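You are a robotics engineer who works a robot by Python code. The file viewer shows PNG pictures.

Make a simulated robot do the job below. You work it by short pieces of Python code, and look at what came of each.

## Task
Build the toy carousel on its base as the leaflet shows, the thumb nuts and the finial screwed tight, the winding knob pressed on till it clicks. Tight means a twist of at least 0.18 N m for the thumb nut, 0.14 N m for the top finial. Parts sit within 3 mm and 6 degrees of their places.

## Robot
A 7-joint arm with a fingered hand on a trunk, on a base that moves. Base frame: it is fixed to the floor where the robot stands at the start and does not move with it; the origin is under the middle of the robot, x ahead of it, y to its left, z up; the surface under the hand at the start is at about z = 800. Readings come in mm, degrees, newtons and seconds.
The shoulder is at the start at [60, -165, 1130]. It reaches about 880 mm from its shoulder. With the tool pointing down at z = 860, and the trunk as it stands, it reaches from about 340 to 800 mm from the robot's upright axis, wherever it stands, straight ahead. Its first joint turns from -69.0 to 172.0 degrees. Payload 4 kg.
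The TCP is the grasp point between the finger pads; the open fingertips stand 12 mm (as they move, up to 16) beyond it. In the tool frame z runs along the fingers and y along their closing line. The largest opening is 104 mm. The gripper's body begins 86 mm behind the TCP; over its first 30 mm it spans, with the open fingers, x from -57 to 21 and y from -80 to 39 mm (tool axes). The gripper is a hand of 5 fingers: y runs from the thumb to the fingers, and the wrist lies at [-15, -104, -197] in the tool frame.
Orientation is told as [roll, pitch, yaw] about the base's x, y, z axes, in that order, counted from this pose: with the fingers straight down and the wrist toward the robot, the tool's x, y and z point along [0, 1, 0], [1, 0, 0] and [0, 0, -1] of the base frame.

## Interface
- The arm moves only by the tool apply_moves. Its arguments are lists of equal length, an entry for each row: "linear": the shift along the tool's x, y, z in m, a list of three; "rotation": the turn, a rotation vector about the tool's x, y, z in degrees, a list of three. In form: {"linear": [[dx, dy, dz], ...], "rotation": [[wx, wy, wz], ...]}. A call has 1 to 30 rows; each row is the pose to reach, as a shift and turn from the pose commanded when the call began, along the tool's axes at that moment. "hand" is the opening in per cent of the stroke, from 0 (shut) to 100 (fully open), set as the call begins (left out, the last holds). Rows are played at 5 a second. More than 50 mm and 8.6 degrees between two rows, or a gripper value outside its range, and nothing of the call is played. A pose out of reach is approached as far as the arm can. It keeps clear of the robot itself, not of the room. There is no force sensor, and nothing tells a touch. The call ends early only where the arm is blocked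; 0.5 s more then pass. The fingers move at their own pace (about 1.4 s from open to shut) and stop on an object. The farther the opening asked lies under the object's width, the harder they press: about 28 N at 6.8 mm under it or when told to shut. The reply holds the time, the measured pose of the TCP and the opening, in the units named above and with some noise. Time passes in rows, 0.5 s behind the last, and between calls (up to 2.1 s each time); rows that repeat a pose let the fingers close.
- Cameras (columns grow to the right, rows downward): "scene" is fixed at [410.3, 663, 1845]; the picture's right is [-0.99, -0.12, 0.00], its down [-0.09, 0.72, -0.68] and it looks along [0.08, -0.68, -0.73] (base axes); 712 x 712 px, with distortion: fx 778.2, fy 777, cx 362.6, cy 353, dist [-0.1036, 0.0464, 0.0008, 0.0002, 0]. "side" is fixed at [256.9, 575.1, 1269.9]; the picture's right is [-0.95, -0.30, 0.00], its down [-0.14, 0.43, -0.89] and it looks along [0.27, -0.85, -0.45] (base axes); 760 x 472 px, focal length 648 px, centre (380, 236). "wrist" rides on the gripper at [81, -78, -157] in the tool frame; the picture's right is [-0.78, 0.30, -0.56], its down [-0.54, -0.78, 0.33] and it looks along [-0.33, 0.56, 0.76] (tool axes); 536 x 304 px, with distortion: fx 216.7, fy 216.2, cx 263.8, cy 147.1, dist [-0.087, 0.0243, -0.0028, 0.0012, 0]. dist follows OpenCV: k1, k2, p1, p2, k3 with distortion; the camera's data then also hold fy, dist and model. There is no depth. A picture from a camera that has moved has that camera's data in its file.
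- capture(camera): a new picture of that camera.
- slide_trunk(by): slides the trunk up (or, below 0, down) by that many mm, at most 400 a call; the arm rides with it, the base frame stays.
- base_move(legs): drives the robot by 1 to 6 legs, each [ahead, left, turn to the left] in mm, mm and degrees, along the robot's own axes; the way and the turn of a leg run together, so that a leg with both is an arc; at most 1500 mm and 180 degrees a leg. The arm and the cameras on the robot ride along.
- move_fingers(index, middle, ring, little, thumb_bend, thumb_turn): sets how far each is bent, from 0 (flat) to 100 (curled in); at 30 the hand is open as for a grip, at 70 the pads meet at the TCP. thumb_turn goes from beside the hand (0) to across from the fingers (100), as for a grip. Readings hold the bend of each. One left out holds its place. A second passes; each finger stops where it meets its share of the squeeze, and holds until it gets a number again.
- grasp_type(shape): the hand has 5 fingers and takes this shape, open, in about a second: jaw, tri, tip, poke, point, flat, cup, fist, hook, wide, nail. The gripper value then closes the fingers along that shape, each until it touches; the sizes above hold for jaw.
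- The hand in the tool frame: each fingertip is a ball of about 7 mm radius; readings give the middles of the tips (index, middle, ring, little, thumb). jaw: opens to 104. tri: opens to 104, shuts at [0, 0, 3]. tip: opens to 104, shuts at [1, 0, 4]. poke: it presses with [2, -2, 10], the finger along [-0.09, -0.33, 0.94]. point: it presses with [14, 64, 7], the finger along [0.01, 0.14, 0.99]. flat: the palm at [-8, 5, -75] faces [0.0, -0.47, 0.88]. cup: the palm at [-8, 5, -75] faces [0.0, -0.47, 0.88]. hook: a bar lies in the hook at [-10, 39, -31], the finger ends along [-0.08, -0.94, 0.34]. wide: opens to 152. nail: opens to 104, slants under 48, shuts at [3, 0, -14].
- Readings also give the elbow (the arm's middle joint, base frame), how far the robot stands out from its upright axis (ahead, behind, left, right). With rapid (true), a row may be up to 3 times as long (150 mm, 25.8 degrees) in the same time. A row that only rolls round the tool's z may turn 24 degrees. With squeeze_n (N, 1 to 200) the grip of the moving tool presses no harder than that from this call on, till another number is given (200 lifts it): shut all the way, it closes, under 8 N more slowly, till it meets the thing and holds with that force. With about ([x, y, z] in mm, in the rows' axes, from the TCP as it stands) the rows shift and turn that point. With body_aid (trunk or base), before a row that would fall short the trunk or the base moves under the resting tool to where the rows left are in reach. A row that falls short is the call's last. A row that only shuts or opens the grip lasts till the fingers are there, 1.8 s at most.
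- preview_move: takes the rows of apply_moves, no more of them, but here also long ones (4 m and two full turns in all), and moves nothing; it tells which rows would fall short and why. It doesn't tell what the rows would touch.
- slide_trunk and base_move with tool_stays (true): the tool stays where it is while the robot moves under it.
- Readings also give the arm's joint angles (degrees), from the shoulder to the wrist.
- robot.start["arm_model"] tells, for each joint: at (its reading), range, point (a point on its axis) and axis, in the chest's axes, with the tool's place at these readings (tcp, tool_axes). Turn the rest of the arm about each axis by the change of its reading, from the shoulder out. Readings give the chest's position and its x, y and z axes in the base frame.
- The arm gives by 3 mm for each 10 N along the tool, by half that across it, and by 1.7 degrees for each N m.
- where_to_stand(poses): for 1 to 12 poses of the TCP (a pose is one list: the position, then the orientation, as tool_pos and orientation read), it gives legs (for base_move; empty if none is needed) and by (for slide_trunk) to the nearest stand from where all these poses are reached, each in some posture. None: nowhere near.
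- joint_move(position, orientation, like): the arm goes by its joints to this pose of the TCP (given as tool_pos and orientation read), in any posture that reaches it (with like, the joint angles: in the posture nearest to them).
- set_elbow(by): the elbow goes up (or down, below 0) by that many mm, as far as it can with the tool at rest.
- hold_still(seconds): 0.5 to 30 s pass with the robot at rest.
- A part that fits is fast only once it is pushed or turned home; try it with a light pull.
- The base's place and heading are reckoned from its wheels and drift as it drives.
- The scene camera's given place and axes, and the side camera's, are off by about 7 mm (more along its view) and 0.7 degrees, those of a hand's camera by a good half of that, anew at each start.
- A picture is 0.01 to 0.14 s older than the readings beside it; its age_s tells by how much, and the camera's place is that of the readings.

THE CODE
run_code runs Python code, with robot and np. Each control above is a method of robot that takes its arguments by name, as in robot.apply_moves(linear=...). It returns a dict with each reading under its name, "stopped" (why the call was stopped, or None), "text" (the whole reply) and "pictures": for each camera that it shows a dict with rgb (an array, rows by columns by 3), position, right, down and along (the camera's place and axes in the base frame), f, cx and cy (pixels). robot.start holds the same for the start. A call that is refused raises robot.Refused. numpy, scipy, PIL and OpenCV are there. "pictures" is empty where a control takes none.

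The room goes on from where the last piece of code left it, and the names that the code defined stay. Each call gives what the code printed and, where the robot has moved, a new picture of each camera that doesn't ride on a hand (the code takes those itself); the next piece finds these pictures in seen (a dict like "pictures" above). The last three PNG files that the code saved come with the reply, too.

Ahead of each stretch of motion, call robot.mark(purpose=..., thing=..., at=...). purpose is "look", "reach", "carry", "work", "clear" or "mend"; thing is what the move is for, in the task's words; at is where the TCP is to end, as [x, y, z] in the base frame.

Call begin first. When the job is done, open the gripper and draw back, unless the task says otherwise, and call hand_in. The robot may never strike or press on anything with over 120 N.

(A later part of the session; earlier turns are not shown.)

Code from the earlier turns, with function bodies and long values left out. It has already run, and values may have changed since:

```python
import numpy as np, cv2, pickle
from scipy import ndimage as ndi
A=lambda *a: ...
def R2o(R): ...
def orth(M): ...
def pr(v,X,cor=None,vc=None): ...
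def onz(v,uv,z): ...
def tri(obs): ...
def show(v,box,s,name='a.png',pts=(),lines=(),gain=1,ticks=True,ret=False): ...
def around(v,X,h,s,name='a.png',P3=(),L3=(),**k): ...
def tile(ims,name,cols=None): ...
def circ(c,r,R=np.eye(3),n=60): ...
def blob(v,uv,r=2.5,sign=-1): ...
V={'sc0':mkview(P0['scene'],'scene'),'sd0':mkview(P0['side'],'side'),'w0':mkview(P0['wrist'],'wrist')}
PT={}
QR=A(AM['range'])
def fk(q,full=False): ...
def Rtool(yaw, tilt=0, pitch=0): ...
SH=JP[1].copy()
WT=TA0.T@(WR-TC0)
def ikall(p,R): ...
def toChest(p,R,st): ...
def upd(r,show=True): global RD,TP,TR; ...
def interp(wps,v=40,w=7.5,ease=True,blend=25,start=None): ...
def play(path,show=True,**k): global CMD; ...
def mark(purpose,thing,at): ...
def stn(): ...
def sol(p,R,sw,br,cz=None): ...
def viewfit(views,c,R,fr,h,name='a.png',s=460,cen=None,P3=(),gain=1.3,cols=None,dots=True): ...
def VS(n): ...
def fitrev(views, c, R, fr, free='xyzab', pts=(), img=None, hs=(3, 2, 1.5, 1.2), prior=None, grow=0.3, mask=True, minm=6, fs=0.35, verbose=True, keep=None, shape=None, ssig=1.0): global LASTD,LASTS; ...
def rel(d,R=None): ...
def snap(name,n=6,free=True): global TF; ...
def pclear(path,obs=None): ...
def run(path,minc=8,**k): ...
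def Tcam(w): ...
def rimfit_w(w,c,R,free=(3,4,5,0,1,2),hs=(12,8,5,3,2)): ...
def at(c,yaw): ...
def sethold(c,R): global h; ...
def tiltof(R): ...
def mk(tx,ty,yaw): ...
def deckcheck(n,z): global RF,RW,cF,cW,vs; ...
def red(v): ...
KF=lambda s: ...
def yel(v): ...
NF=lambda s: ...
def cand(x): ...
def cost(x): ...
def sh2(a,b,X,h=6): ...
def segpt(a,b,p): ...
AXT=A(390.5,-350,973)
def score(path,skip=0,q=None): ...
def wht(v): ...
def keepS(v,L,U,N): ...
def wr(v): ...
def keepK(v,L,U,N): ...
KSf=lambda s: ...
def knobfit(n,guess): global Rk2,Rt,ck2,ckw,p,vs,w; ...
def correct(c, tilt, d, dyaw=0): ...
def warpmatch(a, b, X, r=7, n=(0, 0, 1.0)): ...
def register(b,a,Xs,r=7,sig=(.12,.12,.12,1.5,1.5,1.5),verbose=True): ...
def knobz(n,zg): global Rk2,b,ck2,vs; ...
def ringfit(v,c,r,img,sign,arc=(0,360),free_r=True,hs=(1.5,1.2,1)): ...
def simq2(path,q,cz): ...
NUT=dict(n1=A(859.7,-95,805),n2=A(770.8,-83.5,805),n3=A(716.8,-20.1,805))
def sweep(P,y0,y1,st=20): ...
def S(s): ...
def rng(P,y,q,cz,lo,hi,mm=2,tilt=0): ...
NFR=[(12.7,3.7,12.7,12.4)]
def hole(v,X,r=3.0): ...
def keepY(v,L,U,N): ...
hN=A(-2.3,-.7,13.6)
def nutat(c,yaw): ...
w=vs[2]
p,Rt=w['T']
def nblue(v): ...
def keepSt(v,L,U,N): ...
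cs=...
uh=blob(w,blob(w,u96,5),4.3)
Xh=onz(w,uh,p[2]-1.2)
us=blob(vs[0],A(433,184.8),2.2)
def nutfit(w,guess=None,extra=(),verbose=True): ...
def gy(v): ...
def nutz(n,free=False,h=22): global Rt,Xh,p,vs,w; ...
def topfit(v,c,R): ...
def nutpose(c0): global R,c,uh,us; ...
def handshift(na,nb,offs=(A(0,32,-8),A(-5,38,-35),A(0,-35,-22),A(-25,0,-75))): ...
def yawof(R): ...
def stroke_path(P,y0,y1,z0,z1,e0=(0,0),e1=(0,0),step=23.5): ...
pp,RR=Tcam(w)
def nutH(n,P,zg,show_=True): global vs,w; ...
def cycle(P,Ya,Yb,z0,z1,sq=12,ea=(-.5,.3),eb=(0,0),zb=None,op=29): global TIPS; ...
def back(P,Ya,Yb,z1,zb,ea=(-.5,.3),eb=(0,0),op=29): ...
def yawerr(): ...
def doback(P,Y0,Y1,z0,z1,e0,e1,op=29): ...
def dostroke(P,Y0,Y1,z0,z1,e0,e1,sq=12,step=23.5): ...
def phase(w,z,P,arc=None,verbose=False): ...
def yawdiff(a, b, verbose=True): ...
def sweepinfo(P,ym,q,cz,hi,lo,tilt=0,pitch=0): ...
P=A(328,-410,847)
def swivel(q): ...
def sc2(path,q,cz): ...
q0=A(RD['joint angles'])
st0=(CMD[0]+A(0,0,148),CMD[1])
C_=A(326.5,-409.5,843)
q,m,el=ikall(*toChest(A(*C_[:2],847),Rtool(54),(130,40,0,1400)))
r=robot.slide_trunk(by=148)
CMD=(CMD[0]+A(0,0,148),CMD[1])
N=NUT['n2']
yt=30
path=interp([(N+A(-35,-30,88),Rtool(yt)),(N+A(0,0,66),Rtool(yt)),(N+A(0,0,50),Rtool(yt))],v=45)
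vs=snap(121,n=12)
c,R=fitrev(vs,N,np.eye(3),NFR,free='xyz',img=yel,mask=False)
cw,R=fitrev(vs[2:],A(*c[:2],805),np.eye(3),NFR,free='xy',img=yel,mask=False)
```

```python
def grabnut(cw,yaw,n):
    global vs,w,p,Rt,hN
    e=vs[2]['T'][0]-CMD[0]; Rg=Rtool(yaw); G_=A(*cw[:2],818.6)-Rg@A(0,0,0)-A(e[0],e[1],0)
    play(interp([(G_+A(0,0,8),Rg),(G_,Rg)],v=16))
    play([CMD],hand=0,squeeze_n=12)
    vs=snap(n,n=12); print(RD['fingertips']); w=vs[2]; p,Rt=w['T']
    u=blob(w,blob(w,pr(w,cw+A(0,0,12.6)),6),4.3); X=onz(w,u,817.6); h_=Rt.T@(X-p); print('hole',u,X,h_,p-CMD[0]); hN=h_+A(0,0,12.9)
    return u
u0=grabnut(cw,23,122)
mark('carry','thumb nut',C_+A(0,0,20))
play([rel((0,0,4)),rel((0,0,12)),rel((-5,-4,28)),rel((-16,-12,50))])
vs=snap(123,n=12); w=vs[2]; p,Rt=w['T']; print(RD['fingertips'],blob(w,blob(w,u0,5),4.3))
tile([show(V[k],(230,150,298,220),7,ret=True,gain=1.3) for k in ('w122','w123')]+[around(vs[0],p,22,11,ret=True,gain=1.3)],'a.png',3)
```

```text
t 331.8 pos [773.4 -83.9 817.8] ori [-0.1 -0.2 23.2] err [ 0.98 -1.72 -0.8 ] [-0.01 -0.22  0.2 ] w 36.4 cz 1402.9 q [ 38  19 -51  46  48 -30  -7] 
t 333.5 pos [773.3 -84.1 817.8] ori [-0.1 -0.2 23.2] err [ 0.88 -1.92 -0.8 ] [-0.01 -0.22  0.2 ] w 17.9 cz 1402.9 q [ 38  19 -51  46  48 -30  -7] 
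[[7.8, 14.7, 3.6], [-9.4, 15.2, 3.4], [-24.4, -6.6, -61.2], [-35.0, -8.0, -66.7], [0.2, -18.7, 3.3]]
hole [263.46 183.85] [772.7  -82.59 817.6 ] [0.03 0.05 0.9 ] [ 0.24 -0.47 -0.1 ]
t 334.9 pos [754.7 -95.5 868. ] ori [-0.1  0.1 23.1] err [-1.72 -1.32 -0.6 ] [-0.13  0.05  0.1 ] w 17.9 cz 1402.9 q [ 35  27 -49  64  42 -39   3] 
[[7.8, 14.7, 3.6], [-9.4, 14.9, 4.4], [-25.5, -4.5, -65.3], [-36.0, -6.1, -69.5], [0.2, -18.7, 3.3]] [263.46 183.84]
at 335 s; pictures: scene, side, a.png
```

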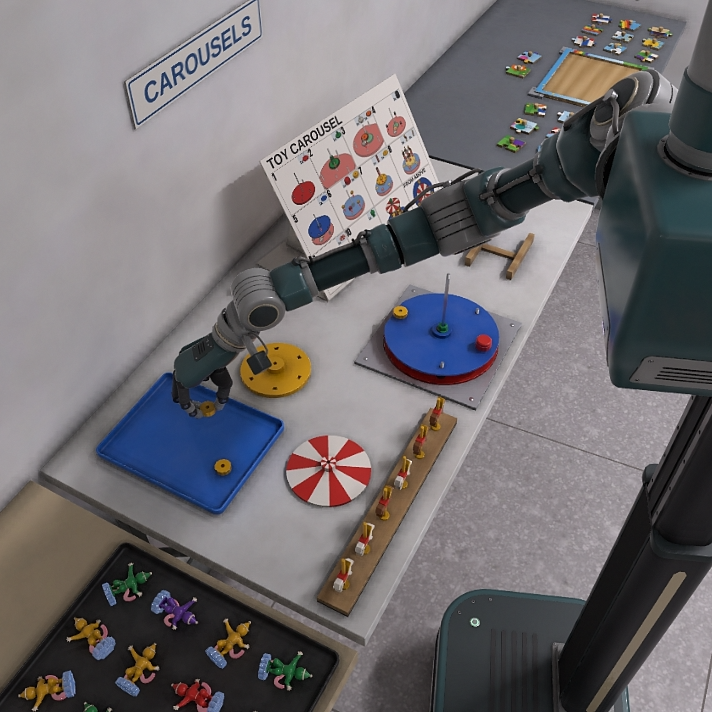

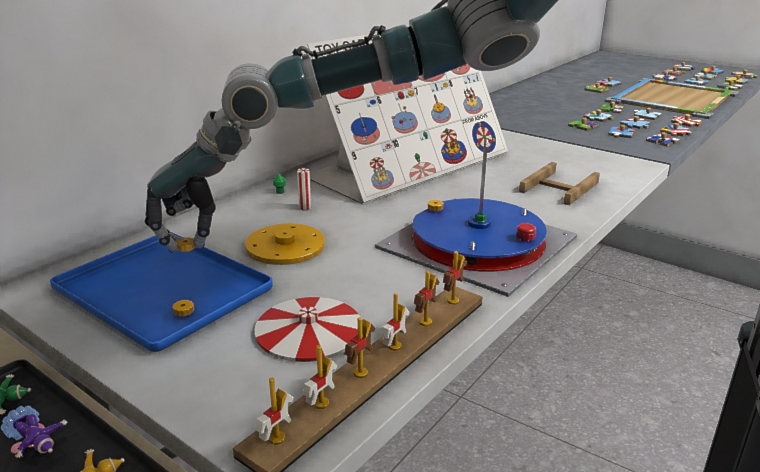

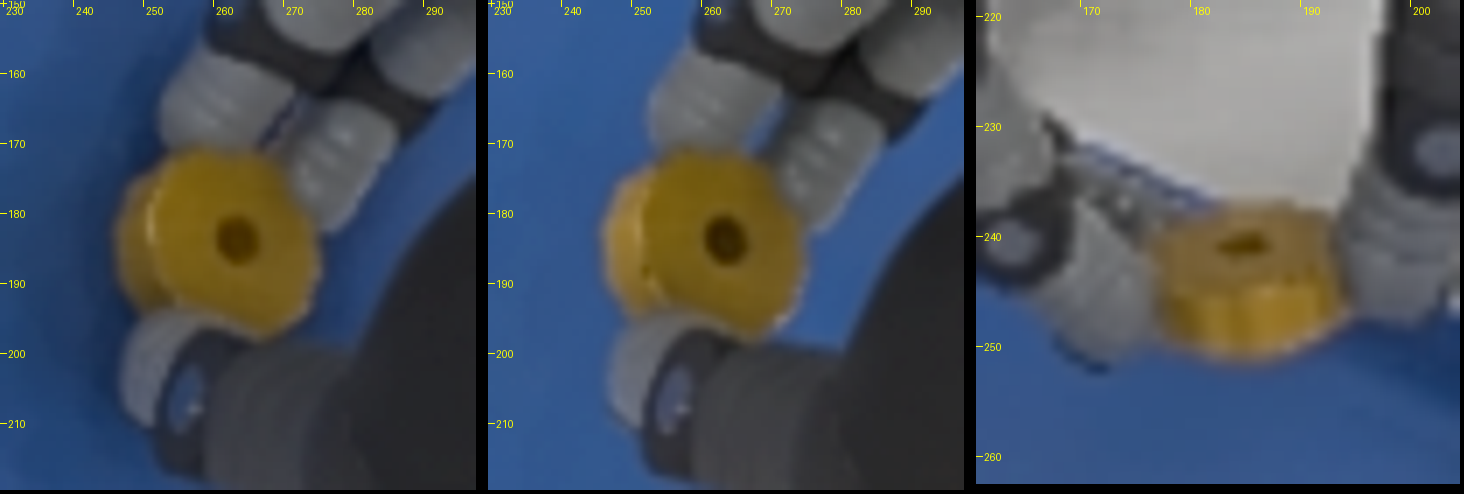

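```python
def studfit(vv,P,verbose=True):
    return fitrev(vv,A(P[0],P[1],833),np.eye(3),[(2.9,0,2.9,10)],free='xy',img=nblue,mask=False,keep=keepSt,hs=(2,1.5,1.2,1),prior=(2,2,1,1,1),verbose=verbose)[0]
for n in (97,123):
    print(n); cC=studfit(VS(n)[:2],(328,-410)); cA=studfit(VS(n)[:2],(382,-264.5))
print('B',studfit(VS(97)[:2],(470.7,-379.7)))
C_=A(*cC[:2],844); Y0=152
Tg=nutat(C_+A(0,0,48),Y0); qa=A(RD['joint angles']); cch=A(RD['chest position']); Rch=orth(A(RD['chest axes']).T)
def jtrace(qa,qb,n=41): return [(cch+Rch@p,Rch@R) for p,R in (fk(qa+(qb-qa)*u) for u in np.linspace(0,1,n))]
for sw in (-88,-84,-80):
    qb,m=sol(*Tg,sw,3); tr=jtrace(qa,qb); print(sw,np.round(qb),round(m),pclear(tr),pclear(tr,dict(col=A([PT['col'],PT['fin']]))))
    q2,s=sc2([nutat(C_+A(0,0,z),Y0) for z in (30,10,-10)],qb,cch[2]); print('   ',sweepinfo(A(*C_[:2],847),Y0,q2,cch[2],Y0,-60))
print(np.round([np.r_[p,R2o(R)] for p,R in tr[::4]]))
```

```text
97
fit c [ 329.21 -409.53  833.  ] axis [0. 0.] g [ 0.06 -0.03] sd [0.16 0.26] n [51, 78] med [0.22, 0.19] 
fit c [ 383.   -263.94  833.  ] axis [0. 0.] g [-0.06 -0.  ] sd [0.13 0.19] n [84, 78] med [0.2, 0.06] 
123
fit c [ 325.57 -407.26  833.  ] axis [0. 0.] g [ 0.05 -0.05] sd [0.16 0.24] n [52, 78] med [0.19, 0.04] 
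fit c [ 383.48 -262.91  833.  ] axis [0. 0.] g [0.11 0.03] sd [0.13 0.19] n [84, 78] med [0.18, 0.21] 
fit c [ 470.66 -379.36  833.  ] axis [0. 0.] g [-0.01 -0.05] sd [0.17 0.24] n [52, 78] med [0.19, 0.05] 
B [ 470.66 -379.36  833.  ]
-88 [ -25.   60.    2.   90.   76. -100. -155.] 15 {'leaf': 148, 'axle': -3, 'horse': 127} {'col': 148}
    {'e': np.float64(0.0), 'M': [25, 10, 92, 35, 76, 18, 12], 'q6': 44, 'dq': 9, 'fa': 122, 'qa': [-17, 54, -6, 79, 70, -97, -160], 'qb': [-21, -13, 55, 109, 10, -49, -1], 'ela': [151, -399, 1205], 'elb': [82, -62, 1086]}
-84 [ -25.   57.    5.   90.   73. -103. -156.] 12 {'leaf': 149, 'axle': -4, 'horse': 128} {'col': 150}
    {'e': np.float64(0.0), 'M': [28, 8, 88, 35, 80, 16, 11], 'q6': 48, 'dq': 8, 'fa': 122, 'qa': [-17, 52, -4, 79, 68, -99, -161], 'qb': [-18, -15, 59, 109, 11, -50, -6], 'ela': [147, -393, 1196], 'elb': [99, -51, 1083]}
-80 [ -24.   54.    7.   90.   70. -106. -157.] 9 {'leaf': 149, 'axle': -5, 'horse': 129} {'col': 151}
    {'e': np.float64(0.0), 'M': [32, 6, 84, 35, 84, 14, 10], 'q6': 50, 'dq': 8, 'fa': 121, 'qa': [-17, 50, -1, 79, 65, -101, -162], 'qb': [-14, -17, 63, 109, 11, -50, -11], 'ela': [144, -385, 1188], 'elb': [118, -41, 1081]}
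[[ 755.  -94.  870.   -0.   -0.   23.]
 [ 705. -139.  841.   -4.    8.   32.]
 [ 653. -183.  821.   -5.   15.   42.]
 [ 601. -224.  809.   -3.   20.   54.]
 [ 551. -262.  805.    0.   24.   67.]
 [ 504. -298.  808.    5.   24.   82.]
 [ 461. -329.  817.    8.   22.   97.]
 [ 421. -356.  832.   10.   18.  111.]
 [ 386. -378.  852.    9.   12.  125.]
 [ 354. -396.  877.    6.    6.  139.]
 [ 326. -407.  906.    0.   -0.  152.]]
at 335 s; pictures: none, as the robot has not moved
```

```python
path=interp([(A(600,-260,925),Rtool(78)),(A(465,-440,925),Rtool(122)),(A(372,-452,915),Rtool(144)),nutat(C_+A(0,0,48),Y0)],v=45,w=8)
print(S(score(path)),pclear(path,dict(col=A([PT['col'],PT['fin']]))))
run(path)
cch=A(RD['chest position']); qb,m=sol(*CMD,-88,3); dz=fk(qb,True)[2][3][2]-fk(A(RD['joint angles']),True)[2][3][2]; print(swivel(A(RD['joint angles'])),np.round(qb),dz,RD['elbow'])
r=robot.set_elbow(by=float(round(dz))); upd(r); print(swivel(A(RD['joint angles'])),RD['elbow'])
play([rel((0,0,z)) for z in (-8,-19,-25)])
vs=snap(124,n=16); w=vs[2]; p,Rt=w['T']; print(p-CMD[0],RD['fingertips'])
def hovercheck(Sx):
    global cs,Xh,uh,us
    for vv in ([w],vs[:2],vs): cs=studfit(vv,Sx)
    Xh=p+Rt@(hN-A(0,0,12.9)); uh=blob(w,blob(w,pr(w,Xh),5),4.3); Xh=onz(w,uh,Xh[2]); print('hole',uh,Xh,Rt.T@(Xh-p))
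    us=blob(vs[0],blob(vs[0],pr(vs[0],Xh),2.6),2.2); print('side hole',us,pr(vs[0],Xh),tri([(w,uh),(vs[0],us)]))
    L=[circ(cs,2.9),circ(cs+A(0,0,10),2.9),circ(cs,3.6),circ(Xh,3)]; Z=A(*cs[:2],844)
    tile([around(w,Z+A(0,0,12),26,9.6,ret=True,gain=1.2,L3=L),around(vs[0],Z+A(0,0,14),20,12.5,ret=True,L3=L,gain=1.2),around(vs[1],Z+A(0,0,14),20,12.5,ret=True,L3=L,gain=1.2)],'a.png')
hovercheck(C_); show(w,(60,0,460,304),2.5,'b.png',gain=1.3)
```

```text
{'e': 0.04, 'm': 14.5, 'M': [73, 53, 93, 54, 55, 25, 14], 'ax': 32, 'horse': 212, 'leaf': 126, 'dq': 14, 'fa': 164, 'n': 18, 'q': [7, 82, -54, 90, 100, -75, -155], 'ez': 1340} {'col': 146}
end q [   7   82  -54   90  100  -75 -155] min margins [73 53 93 54 55 25 14] elbow-axle 202 elbow end [ 209.25 -459.43 1339.83] err 0.0 {'leaf': 126, 'axle': 32, 'horse': 212}
t 339.1 pos [ 323.8 -408.1  904.7] ori [ -0.1  -0.2 151.9] err [-1.83 -0.85 -1.1 ] [ 0.18  0.13 -0.1 ] w 17.4 cz 1400.9 q [   5   82  -52   91  100  -75 -154] 
-123 [ -24.   60.    1.   90.   76. -100. -155.] -101.17410655632514 [204.9, -458.8, 1338.6]
t 341.1 pos [ 324.  -407.6  904.5] ori [ -0.2  -0.2 151.8] err [-1.63 -0.35 -1.3 ] [ 0.27  0.08 -0.2 ] w 17.4 cz 1400.1 q [ -26   60    3   91   77 -100 -154] 
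-88 [132.4, -421.3, 1237.3]
t 342.0 pos [ 325.7 -409.   881. ] ori [ -0.1  -0.2 151.9] err [ 0.07 -1.75  0.2 ] [ 0.18  0.13 -0.1 ] w 17.4 cz 1400.2 q [ -22   60   -4   87   77  -97 -156] 
[-0.13 -0.39  0.11] [[7.8, 14.7, 3.6], [-9.4, 14.9, 4.4], [-25.5, -4.5, -65.3], [-36.0, -6.1, -69.5], [-0.5, -18.1, 3.2]]
fit c [ 326.4  -409.17  833.  ] axis [0. 0.] g [0.01] sd [0.12 0.14] n [78] med [0.23] 
fit c [ 325.56 -407.22  833.  ] axis [0. 0.] g [ 0.01 -0.04] sd [0.16 0.25] n [52, 78] med [0.21, 0.06] 
fit c [ 325.92 -408.54  833.  ] axis [0. 0.] g [0.27 0.13 0.1 ] sd [0.13 0.18] n [50, 78, 70] med [0.24, 0.28, 0.34] 
hole [263.91 184.28] [ 325.83 -407.21  880.01] [-0.54 -0.09  0.9 ]
side hole [526.38 188.05] [526.1  187.71] (array([ 325.64, -406.9 ,  879.57]), array([-0.02, -0.12, -0.2 ,  0.  ]))
at 342 s; pictures: scene, side, a.png, b.png
```

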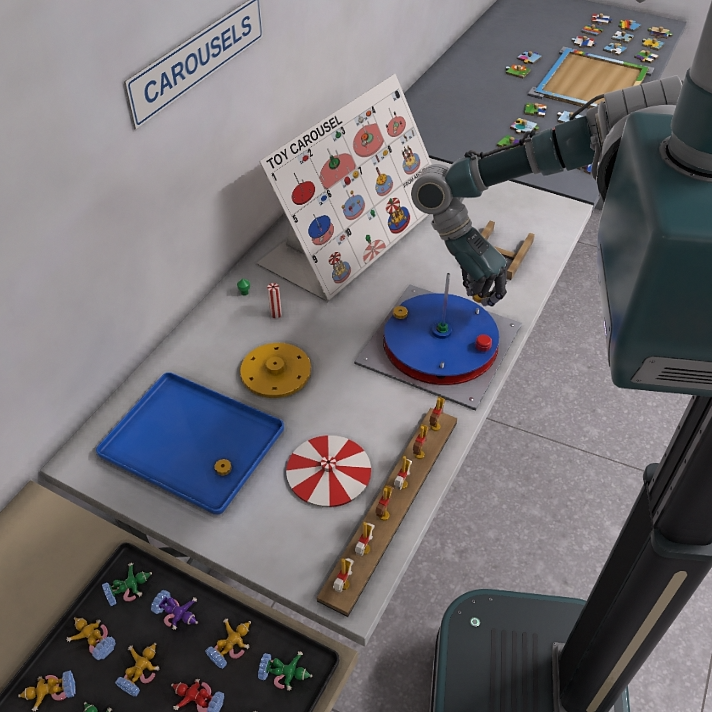

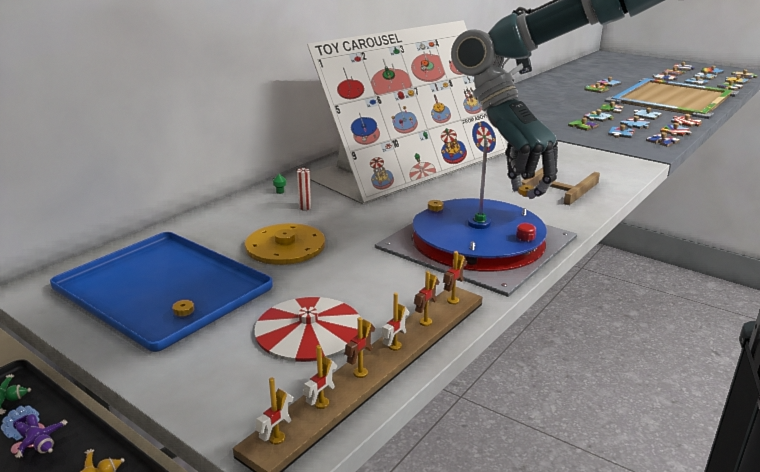

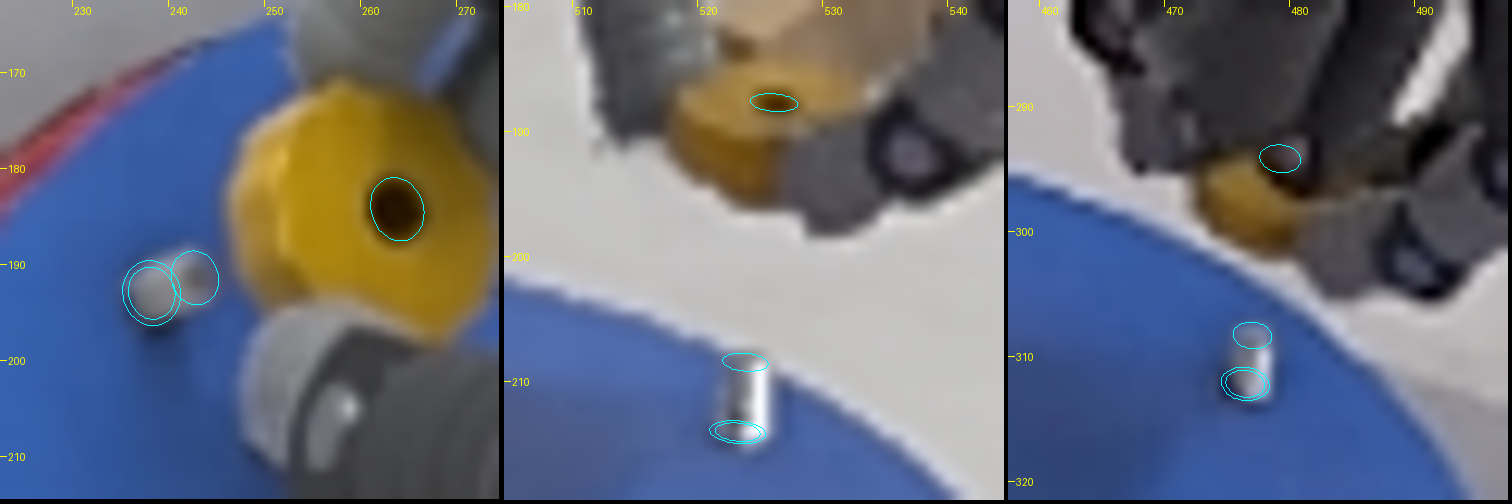

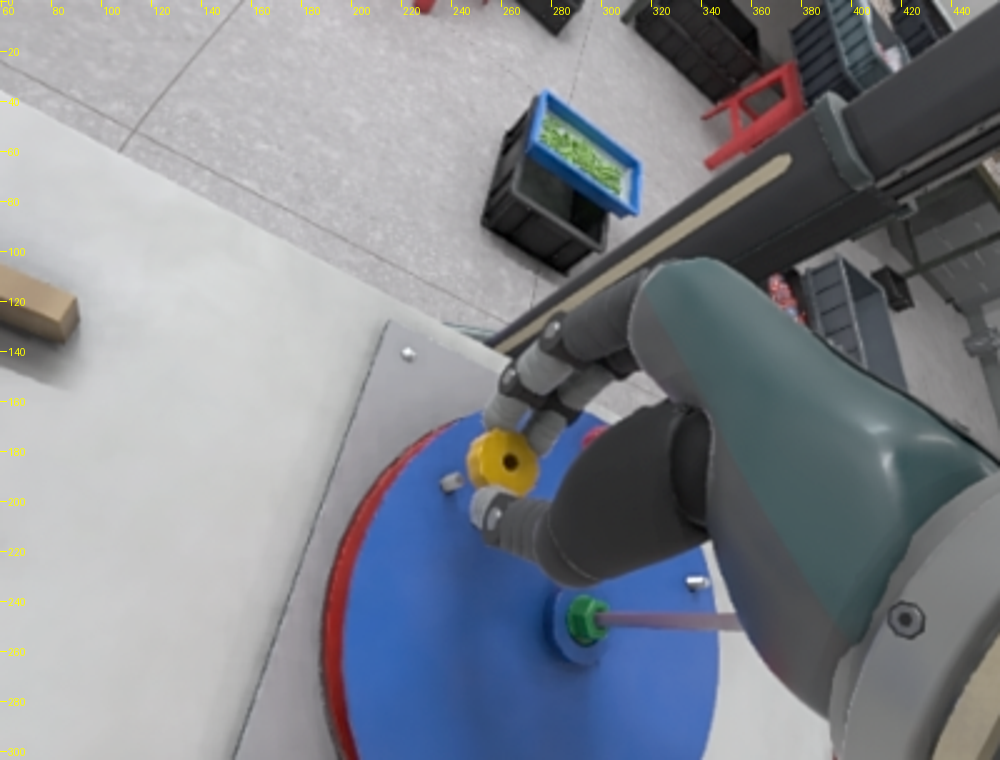

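```python
ref=w; XR=[onz(w,A(223,141),808.5),onz(w,A(216,130),807),onz(w,A(294,247),848),onz(w,A(338,232),839),onz(w,A(88,126),818),onz(w,A(80,135),805),onz(w,A(192,232),812),onz(w,A(172,250),807),onz(w,A(283,250),838)]
Sx=A(326.1,-408.6); d=A(*(Sx-A(325.8,-407.1)),0); gap=879.8-12.9-844.2
def nutmeas(n,free=True,h=22):
    global vs,w,pp,RR
    vs=snap(n,n=16,free=free); w=vs[2]; register(w,ref,XR,verbose=True); pp,RR=Tcam(w)
    X0=pp+RR@(hN-A(0,0,12.9)); uh=blob(w,blob(w,pr(w,X0),5),4.3); Xh=onz(w,uh,X0[2]-.2); us=blob(vs[0],blob(vs[0],pr(vs[0],Xh),2.6),2.2); X,r=tri([(w,uh),(vs[0],us)])
    print('hand-CMD',pp-CMD[0],'hole px',uh,us,'wrist',Xh,'tri',X,r,'off',Xh[:2]-Sx)
    Z=A(*Sx,848); L=[circ(A(*Sx,833),2.9),circ(A(*Sx,844),2.9)]
    tile([around(vs[0],Z,h,500/2/h,ret=True,gain=1.3,P3=[X]),around(vs[1],Z,h,500/2/h,ret=True,gain=1.3),show(w,(228,150,298,220),500/70,ret=True,gain=1.3)],'a.png')
    return Xh,X
play([rel(d*.7+A(0,0,-6)),rel(d+A(0,0,-14)),rel(d+A(0,0,-gap+4)),rel(d+A(0,0,-gap+1.5))])
Xh,X=nutmeas(125)
```

```text
t 343.1 pos [ 325.1 -409.   860.4] ori [ -0.1  -0.2 151.9] err [-0.83 -0.25  0.8 ] [ 0.18  0.13 -0.1 ] w 17.4 cz 1400.2 q [ -19   58   -7   83   74  -96 -158] 
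register 8 shift [ 0.29 -0.26  0.29] rot [ 0.01 -0.06  0.03] [([0.17, -0.07], 0.22), ([0.01, -0.02], 0.19), ([0.05, -0.37], 0.27), ([0.14, -0.02], 0.08), ([-0.06, 0.01], 0.13), ([0.0, 0.18], 0.14), ([-0.15, 0.75], 0.16), ([-0.17, -0.11], 0.18)]
hand-CMD [-0.18 -0.34  0.41] hole px [263.9 184.3] [525.42 199.71] wrist [ 326.07 -408.53  858.91] tri [ 325.74 -408.34  858.62] [-0.04 -0.3  -0.53  0.01] off [-0.03  0.07]
at 343 s; pictures: scene, side, a.png
```

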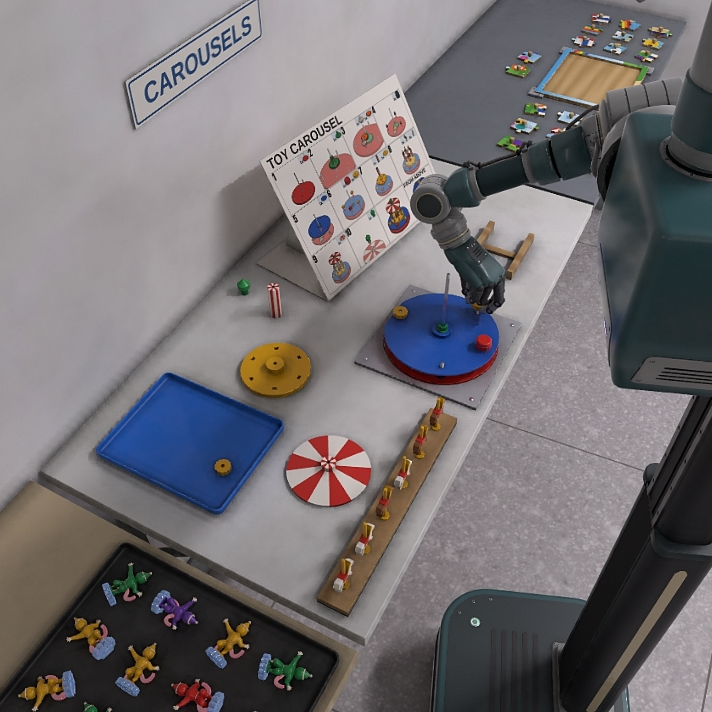

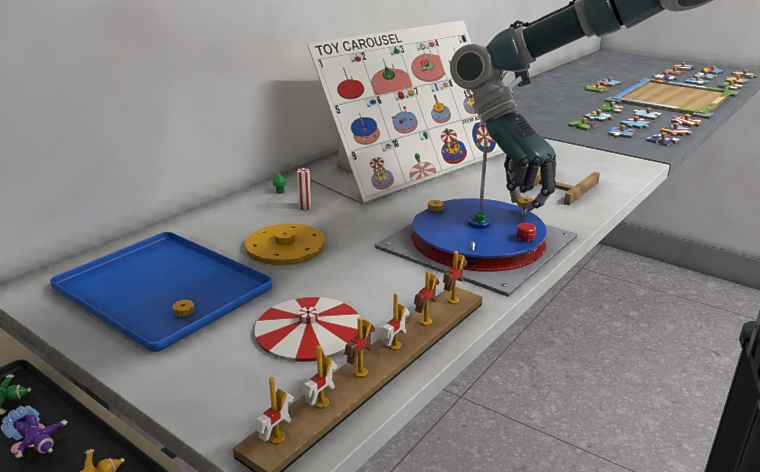

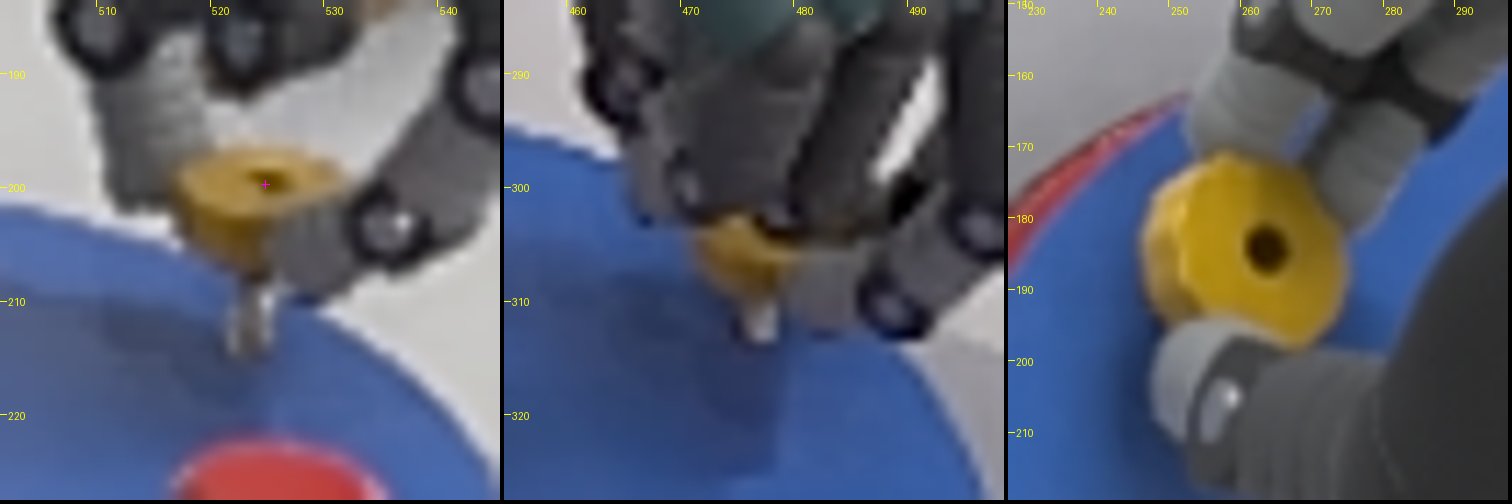

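```python
play([rel((0.05,0,-1.8)),rel((0.1,0,-3.6))])
Xh,X=nutmeas(126,free=False)
if X[2]<855.6:
    dz=850.3-X[2]-1.3; play([rel((0,0,dz*.5)),rel((0,0,dz))]); Xh,X=nutmeas(127,free=False)
```

```text
t 344.4 pos [ 326.5 -407.9  855.8] ori [ -0.1  -0.2 151.9] err [ 0.47  0.85 -0.2 ] [ 0.18  0.13 -0.1 ] w 17.1 cz 1400.2 q [ -18   58   -8   82   74  -96 -158] 
register 8 shift [ 1.11 -0.53  0.01] rot [ 0.14 -0.14  0.02] [([0.09, 0.12], 0.22), ([0.1, -0.04], 0.21), ([-0.1, 0.07], 0.32), ([-0.04, -0.01], 0.09), ([-0.09, 0.01], 0.14), ([0.0, 0.35], 0.18), ([1.45, -4.2], 0.2), ([-0.15, -0.08], 0.29)]
hand-CMD [-0.11 -0.   -0.29] hole px [263.68 183.94] [523.99 210.82] wrist [ 325.9  -408.39  854.61] tri [ 323.74 -400.11  842.78] [ 0.05  0.34  0.57 -0.01] off [-0.2   0.21]
t 345.1 pos [ 326.6 -408.9  861.8] ori [ -0.1  -0.2 151.9] err [ 0.57 -0.15 -0.42] [ 0.18  0.13 -0.1 ] w 17.1 cz 1400.2 q [ -19   58   -7   83   75  -96 -158] 
register 8 shift [0.72 0.05 0.5 ] rot [ 0.13 -0.04 -0.05] [([0.17, 0.13], 0.21), ([0.08, -0.1], 0.2), ([0.0, -0.04], 0.28), ([0.02, 0.04], 0.07), ([-0.19, 0.01], 0.11), ([0.12, -0.18], 0.14), ([-0.02, 0.04], 0.25), ([-0.19, 0.03], 0.23)]
hand-CMD [-0.26 -0.35 -0.04] hole px [263.61 183.92] [525.44 198.46] wrist [ 325.73 -408.81  861.08] tri [ 325.53 -408.59  860.76] [-0.02 -0.15 -0.27  0.01] off [-0.37 -0.21]
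at 345 s; pictures: scene, side, a.png
```

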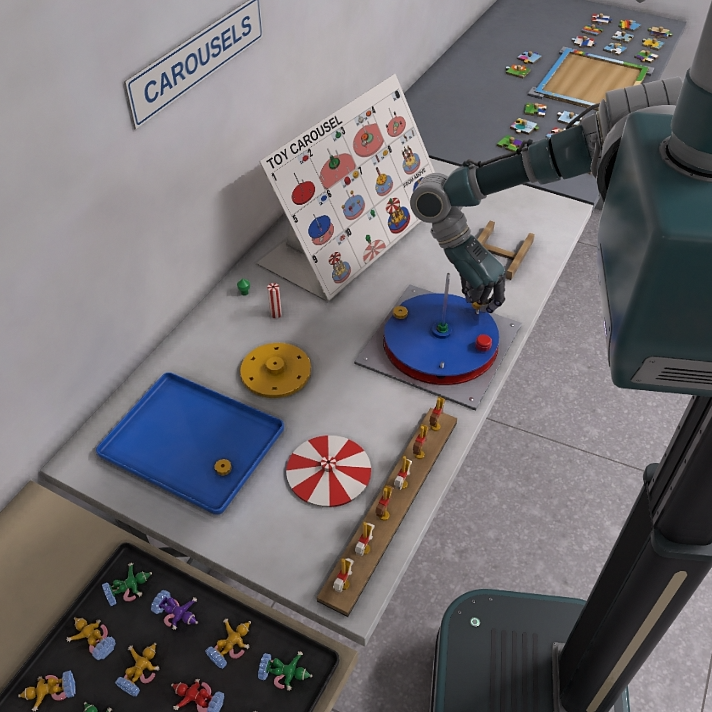

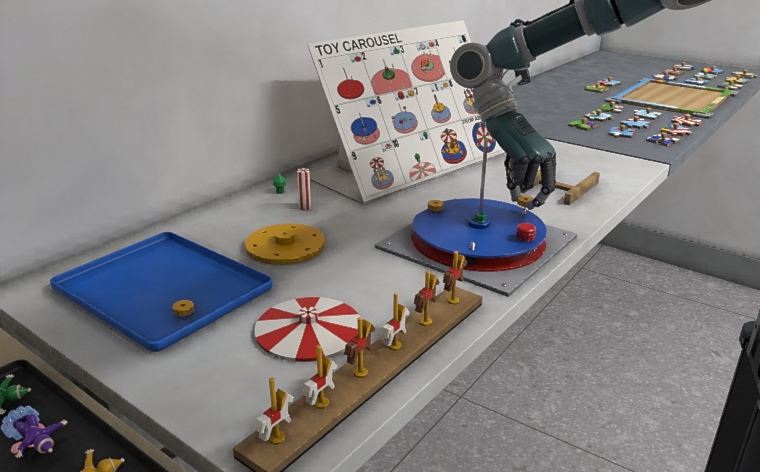

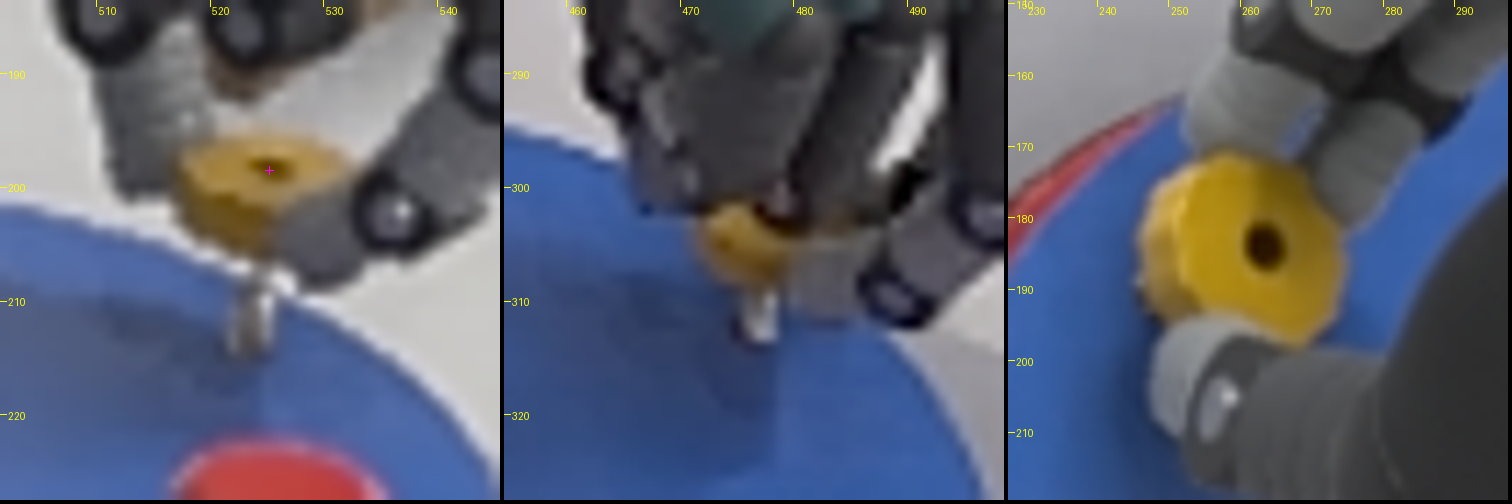

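```python
play([rel((0.15,0.3,-3)),rel((0.15,0.35,-6)),rel((0.15,0.35,-9)),rel((0.15,0.35,-12))])
Xh,X=nutmeas(128,free=False); print(RD['fingertips'])
```

```text
t 346.2 pos [ 326.5 -409.1  856.3] ori [  0.   -0.2 151.9] err [ 0.32 -0.7   6.08] [ 0.09  0.18 -0.1 ] w 17.8 cz 1399.7 q [ -17   57   -8   81   74  -96 -158] 
register 8 shift [ 1.03 -0.31 -0.66] rot [ 0.07 -0.12 -0.08] [([0.14, -0.1], 0.2), ([0.01, 0.38], 0.25), ([0.02, 0.01], 0.36), ([-0.0, -0.04], 0.1), ([-0.12, 0.06], 0.15), ([-0.06, 0.57], 0.19), ([1.76, -5.08], 0.26), ([-0.14, -0.08], 0.24)]
hand-CMD [ 0.87 -1.01  5.02] hole px [264.82 183.59] [523.16 208.91] wrist [ 326.7  -407.77  854.14] tri [ 325.25 -401.57  845.35] [ 0.06  0.42  0.72 -0.02] off [0.6  0.83]
[[9.4, 15.3, 4.1], [-8.0, 14.4, 4.1], [-25.5, -4.5, -65.3], [-36.0, -6.1, -69.5], [0.5, -18.0, 2.4]]
at 346 s; pictures: scene, side, a.png
```

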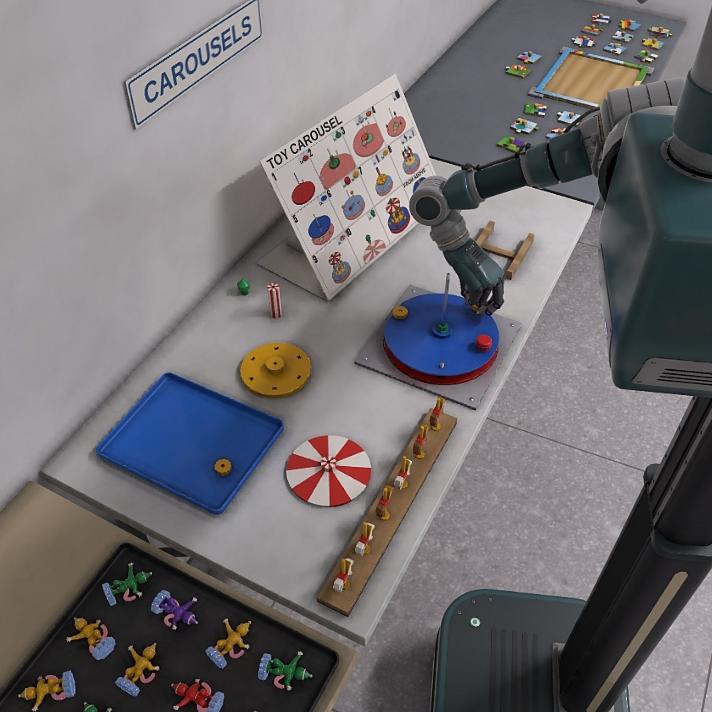

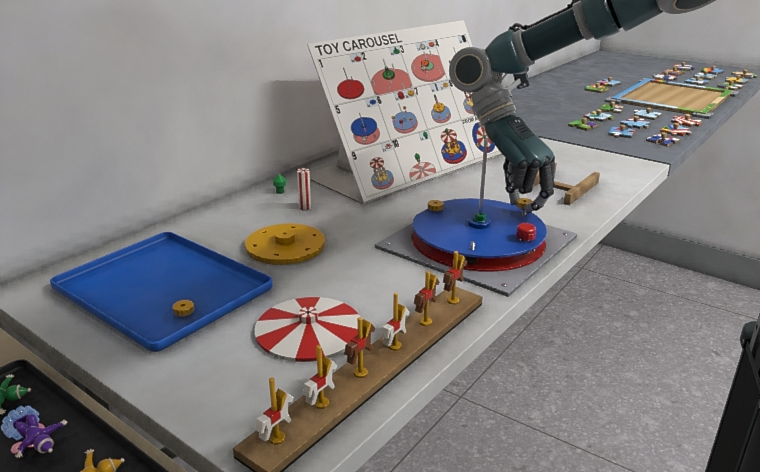

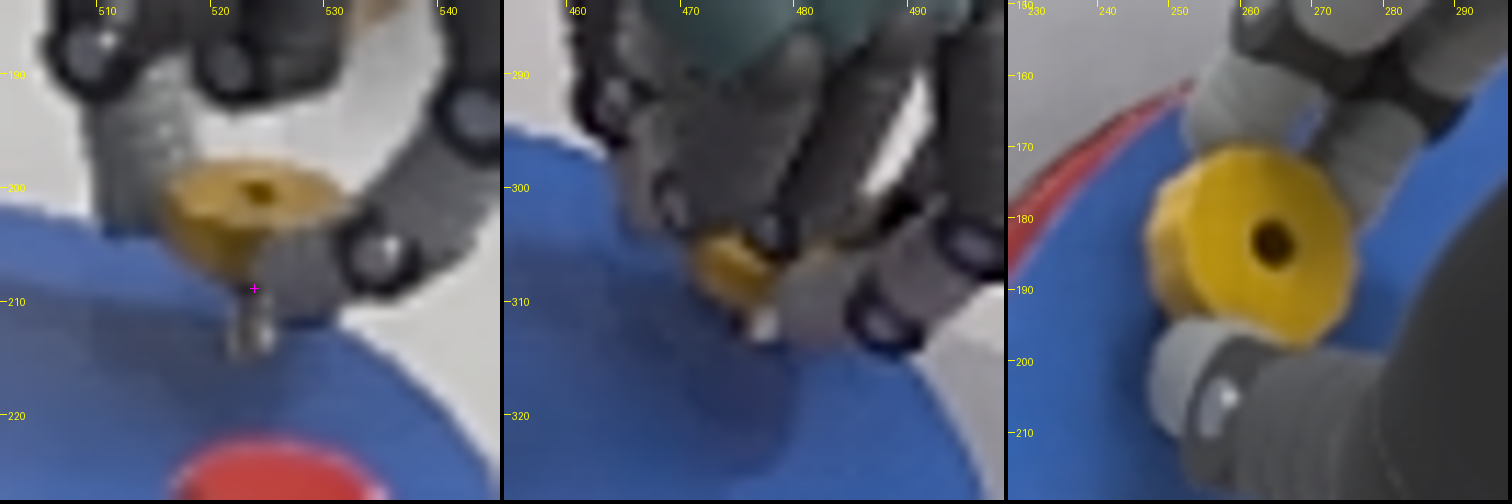

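```python
ims=[]
for n in (125,126,127,128):
    a=V['sd%d'%n]; ims.append(show(a,(508,188,540,220),12,ret=True,gain=1.3))
for n in (125,126,127,128):
    a=V['sc%d'%n]; ims.append(show(a,(464,292,492,320),13.7,ret=True,gain=1.3))
tile(ims,'a.png',4)
def darkblob(v,u,r=2.2):
    y=yel(v); g=v['rgb'].astype(float).max(2); u=A(u); best=None
    G1=ndi.gaussian_filter(g,.8)-ndi.gaussian_filter(g,2.)
    x0,y0=np.round(u).astype(int); sub=G1[y0-3:y0+4,x0-2:x0+3]; j,i=np.unravel_index(sub.argmin(),sub.shape); u=A(x0-2+i,y0-3+j)
    o=np.arange(-3,3.01,.25); dx,dy=np.meshgrid(o,o*.6); 
    for it in range(4):
        I=ndi.map_coordinates(g,[u[1]+dy,u[0]+dx],order=1); rr=np.hypot(dx/3,dy/1.8); bg=np.median(I[(rr>.85)&(rr<1.1)]); W=np.clip(bg-I-.25*(bg-I.min()),0,None)*(rr<1); u=u+A((W*dx).sum(),(W*dy).sum())/W.sum()
    return u
for n in (125,126,127,128):
    b=V['w%d'%n]; XR2=[x for i,x in enumerate(XR) if i not in (6,7)]; register(b,ref,XR2,verbose=False); p_,R_=Tcam(b); X0=p_+R_@(hN-A(0,0,12.9)); uh=blob(b,blob(b,pr(b,X0),5),4.3); us=darkblob(V['sd%d'%n],pr(V['sd%d'%n],X0+A(0,0,1)))
    print(n,p_,p_-b['cmd'][0],uh,us,tri([(b,uh),(V['sd%d'%n],us)]))
```

```text
125 [ 325.62 -409.06  859.93] [-0.31 -0.3   0.33] [263.9 184.3] [525.42 199.7 ] (array([ 325.65, -408.38,  858.65]), array([-0.04, -0.27, -0.48,  0.01]))
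126 [ 325.87 -408.95  855.72] [-0.16 -0.19 -0.28] [263.68 183.94] [525.13 202.77] (array([ 325.41, -407.8 ,  853.51]), array([-0.03, -0.22, -0.4 ,  0.01]))
127 [ 325.8  -409.15  862.17] [-0.24 -0.4  -0.05] [263.61 183.92] [525.45 198.48] (array([ 325.53, -408.61,  860.71]), array([-0.02, -0.16, -0.28,  0.01]))
128 [ 327.02 -409.53  855.26] [ 0.84 -1.12  5.04] [264.82 183.59] [524.34 200.64] (array([ 326.99, -409.45,  856.37]), array([-0.02, -0.16, -0.29,  0.01]))
at 346 s; pictures: a.png
```

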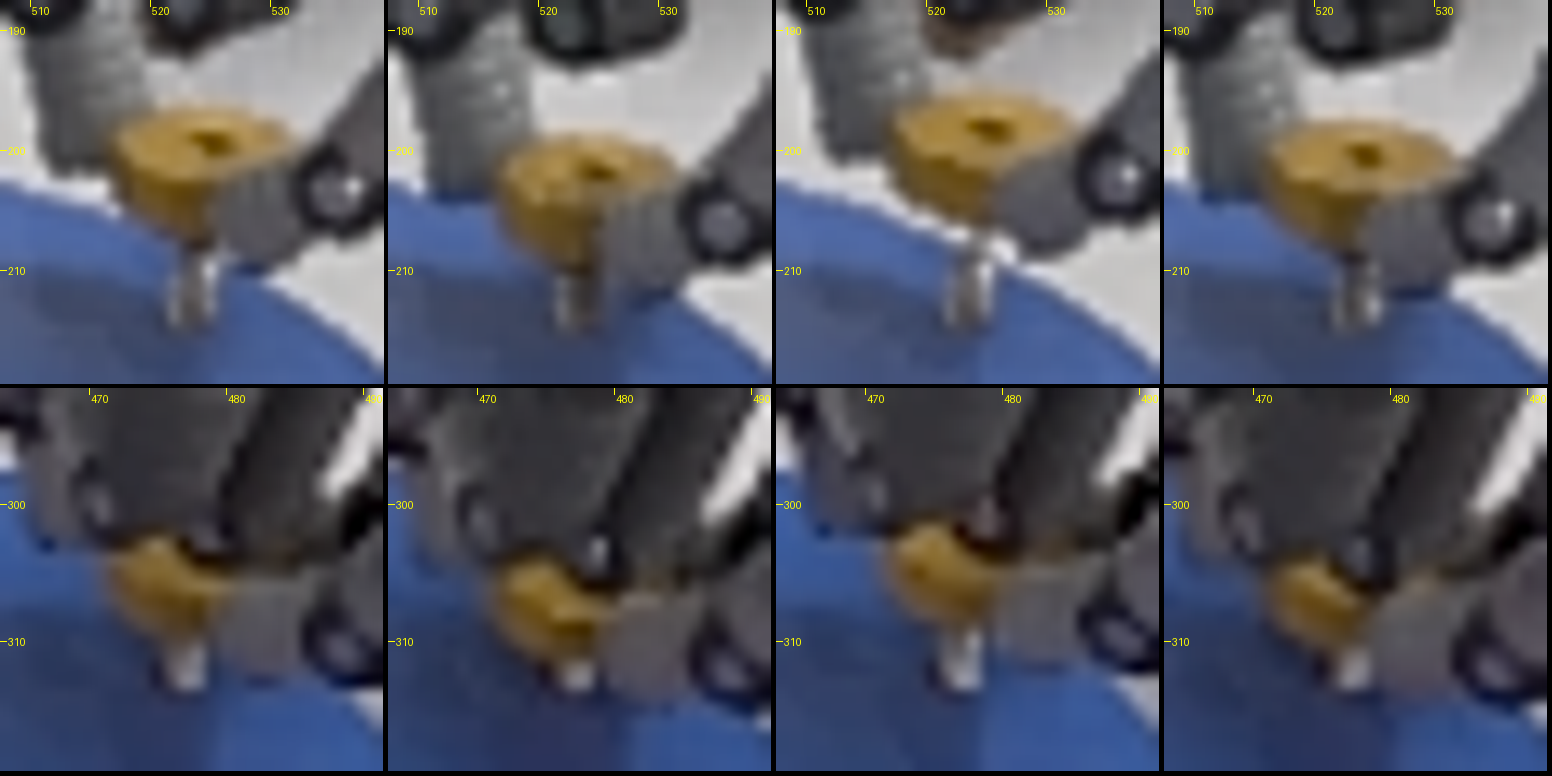

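```python
XR=XR2
def nutmeas(n,free=True,h=22,dz=0):
    global vs,w,pp,RR
    vs=snap(n,n=16,free=free); w=vs[2]; register(w,ref,XR,verbose=False); pp,RR=Tcam(w)
    X0=pp+RR@(hN-A(0,0,12.9))+A(0,0,dz); uh=blob(w,blob(w,pr(w,X0),5),4.3); Xh=onz(w,uh,X0[2]-.2); us=darkblob(vs[0],pr(vs[0],Xh+A(0,0,.5))); X,r=tri([(w,uh),(vs[0],us)])
    print('hand',pp,'-CMD',pp-CMD[0],'hole px',uh,us,'wrist',Xh,'tri',X,r)
    Z=A(*Sx,848)
    tile([around(vs[0],Z,h,500/2/h,ret=True,gain=1.3,P3=[X]),around(vs[1],Z,h,500/2/h,ret=True,gain=1.3),show(w,(228,150,298,220),500/70,ret=True,gain=1.3)],'a.png')
    return Xh,X
play([rel((-.1,0,2.8)),rel((-.2,0,4.8))])
Xh,X=nutmeas(129,free=False,dz=2)
```

```text
t 347.0 pos [ 327.4 -409.   854.7] ori [ -0.1  -0.2 151.9] err [ 1.42 -0.6  -0.32] [ 0.18  0.13 -0.1 ] w 17.5 cz 1399.5 q [ -18   58   -8   82   74  -96 -158] 
hand [ 327.39 -409.44  856.36] -CMD [ 1.41 -1.04  1.34] hole px [264.27 183.56] [524.42 200.58] wrist [ 327.44 -409.79  857.26] tri [ 327.07 -409.29  856.53] [-0.03 -0.24 -0.42  0.01]
at 347 s; pictures: scene, side, a.png
```

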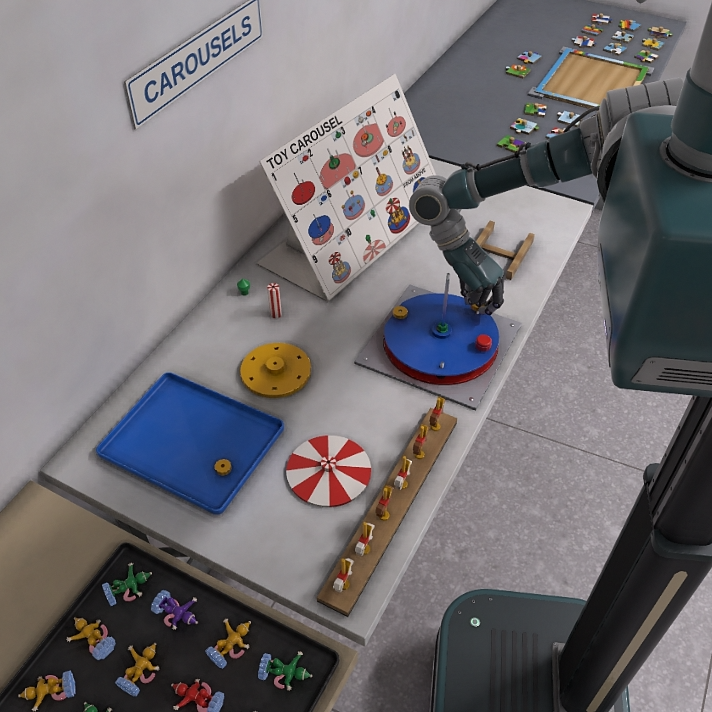

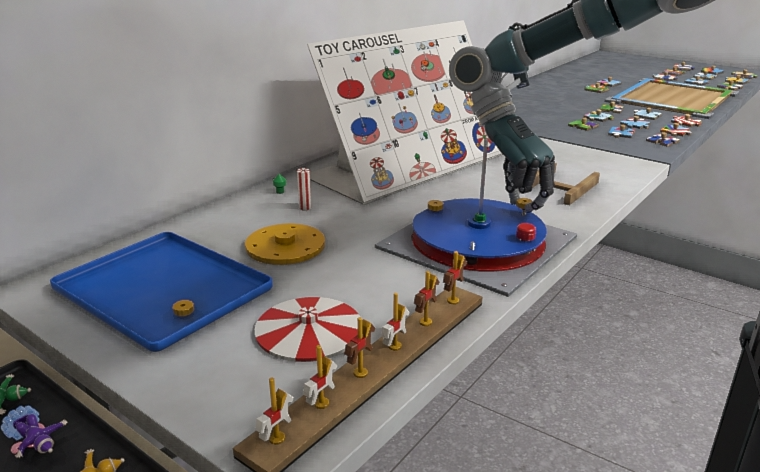

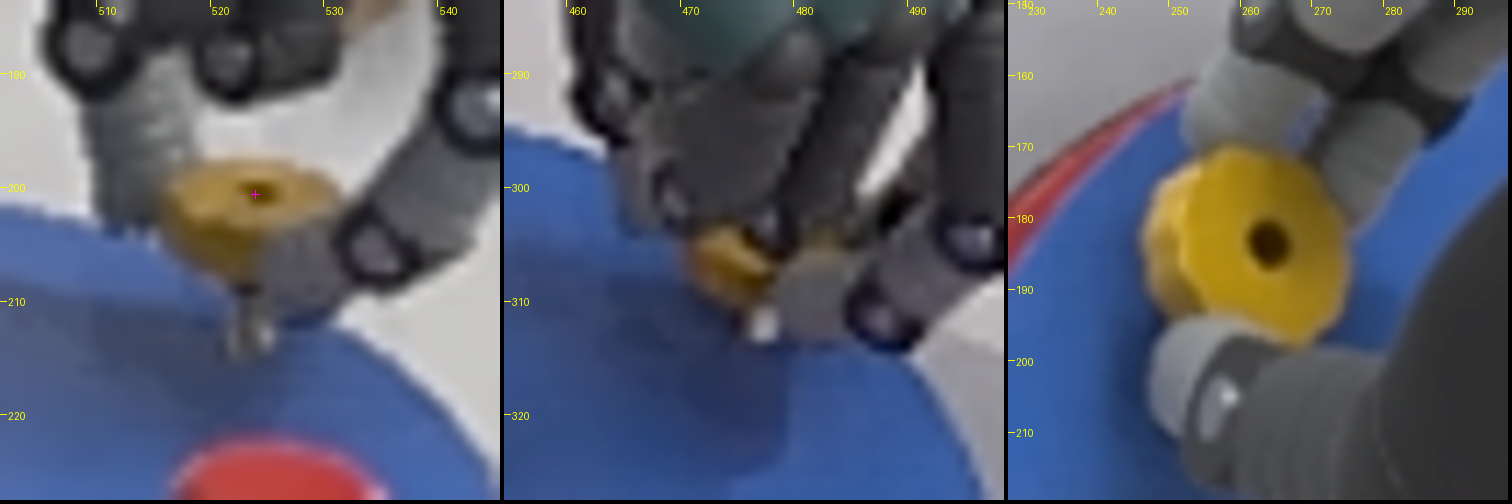

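```python
dd=A(-1.4,1.05,0)
play([rel(dd*k+A(0,0,.2)) for k in (.33,.66,1)])
Xh,X=nutmeas(130,free=False,dz=1.2)
```

```text
t 348.1 pos [ 324.8 -407.4  855.6] ori [ -0.1  -0.2 151.9] err [ 0.22 -0.05  0.38] [ 0.18  0.13 -0.1 ] w 17.1 cz 1399.5 q [ -18   58   -8   82   74  -95 -158] 
hand [ 325.76 -408.14  854.81] -CMD [ 1.17 -0.78 -0.41] hole px [264.01 183.61] [525.38 202.65] wrist [ 325.68 -408.22  854.91] tri [ 325.2  -407.49  853.87] [-0.04 -0.29 -0.51  0.01]
at 348 s; pictures: scene, side, a.png
```

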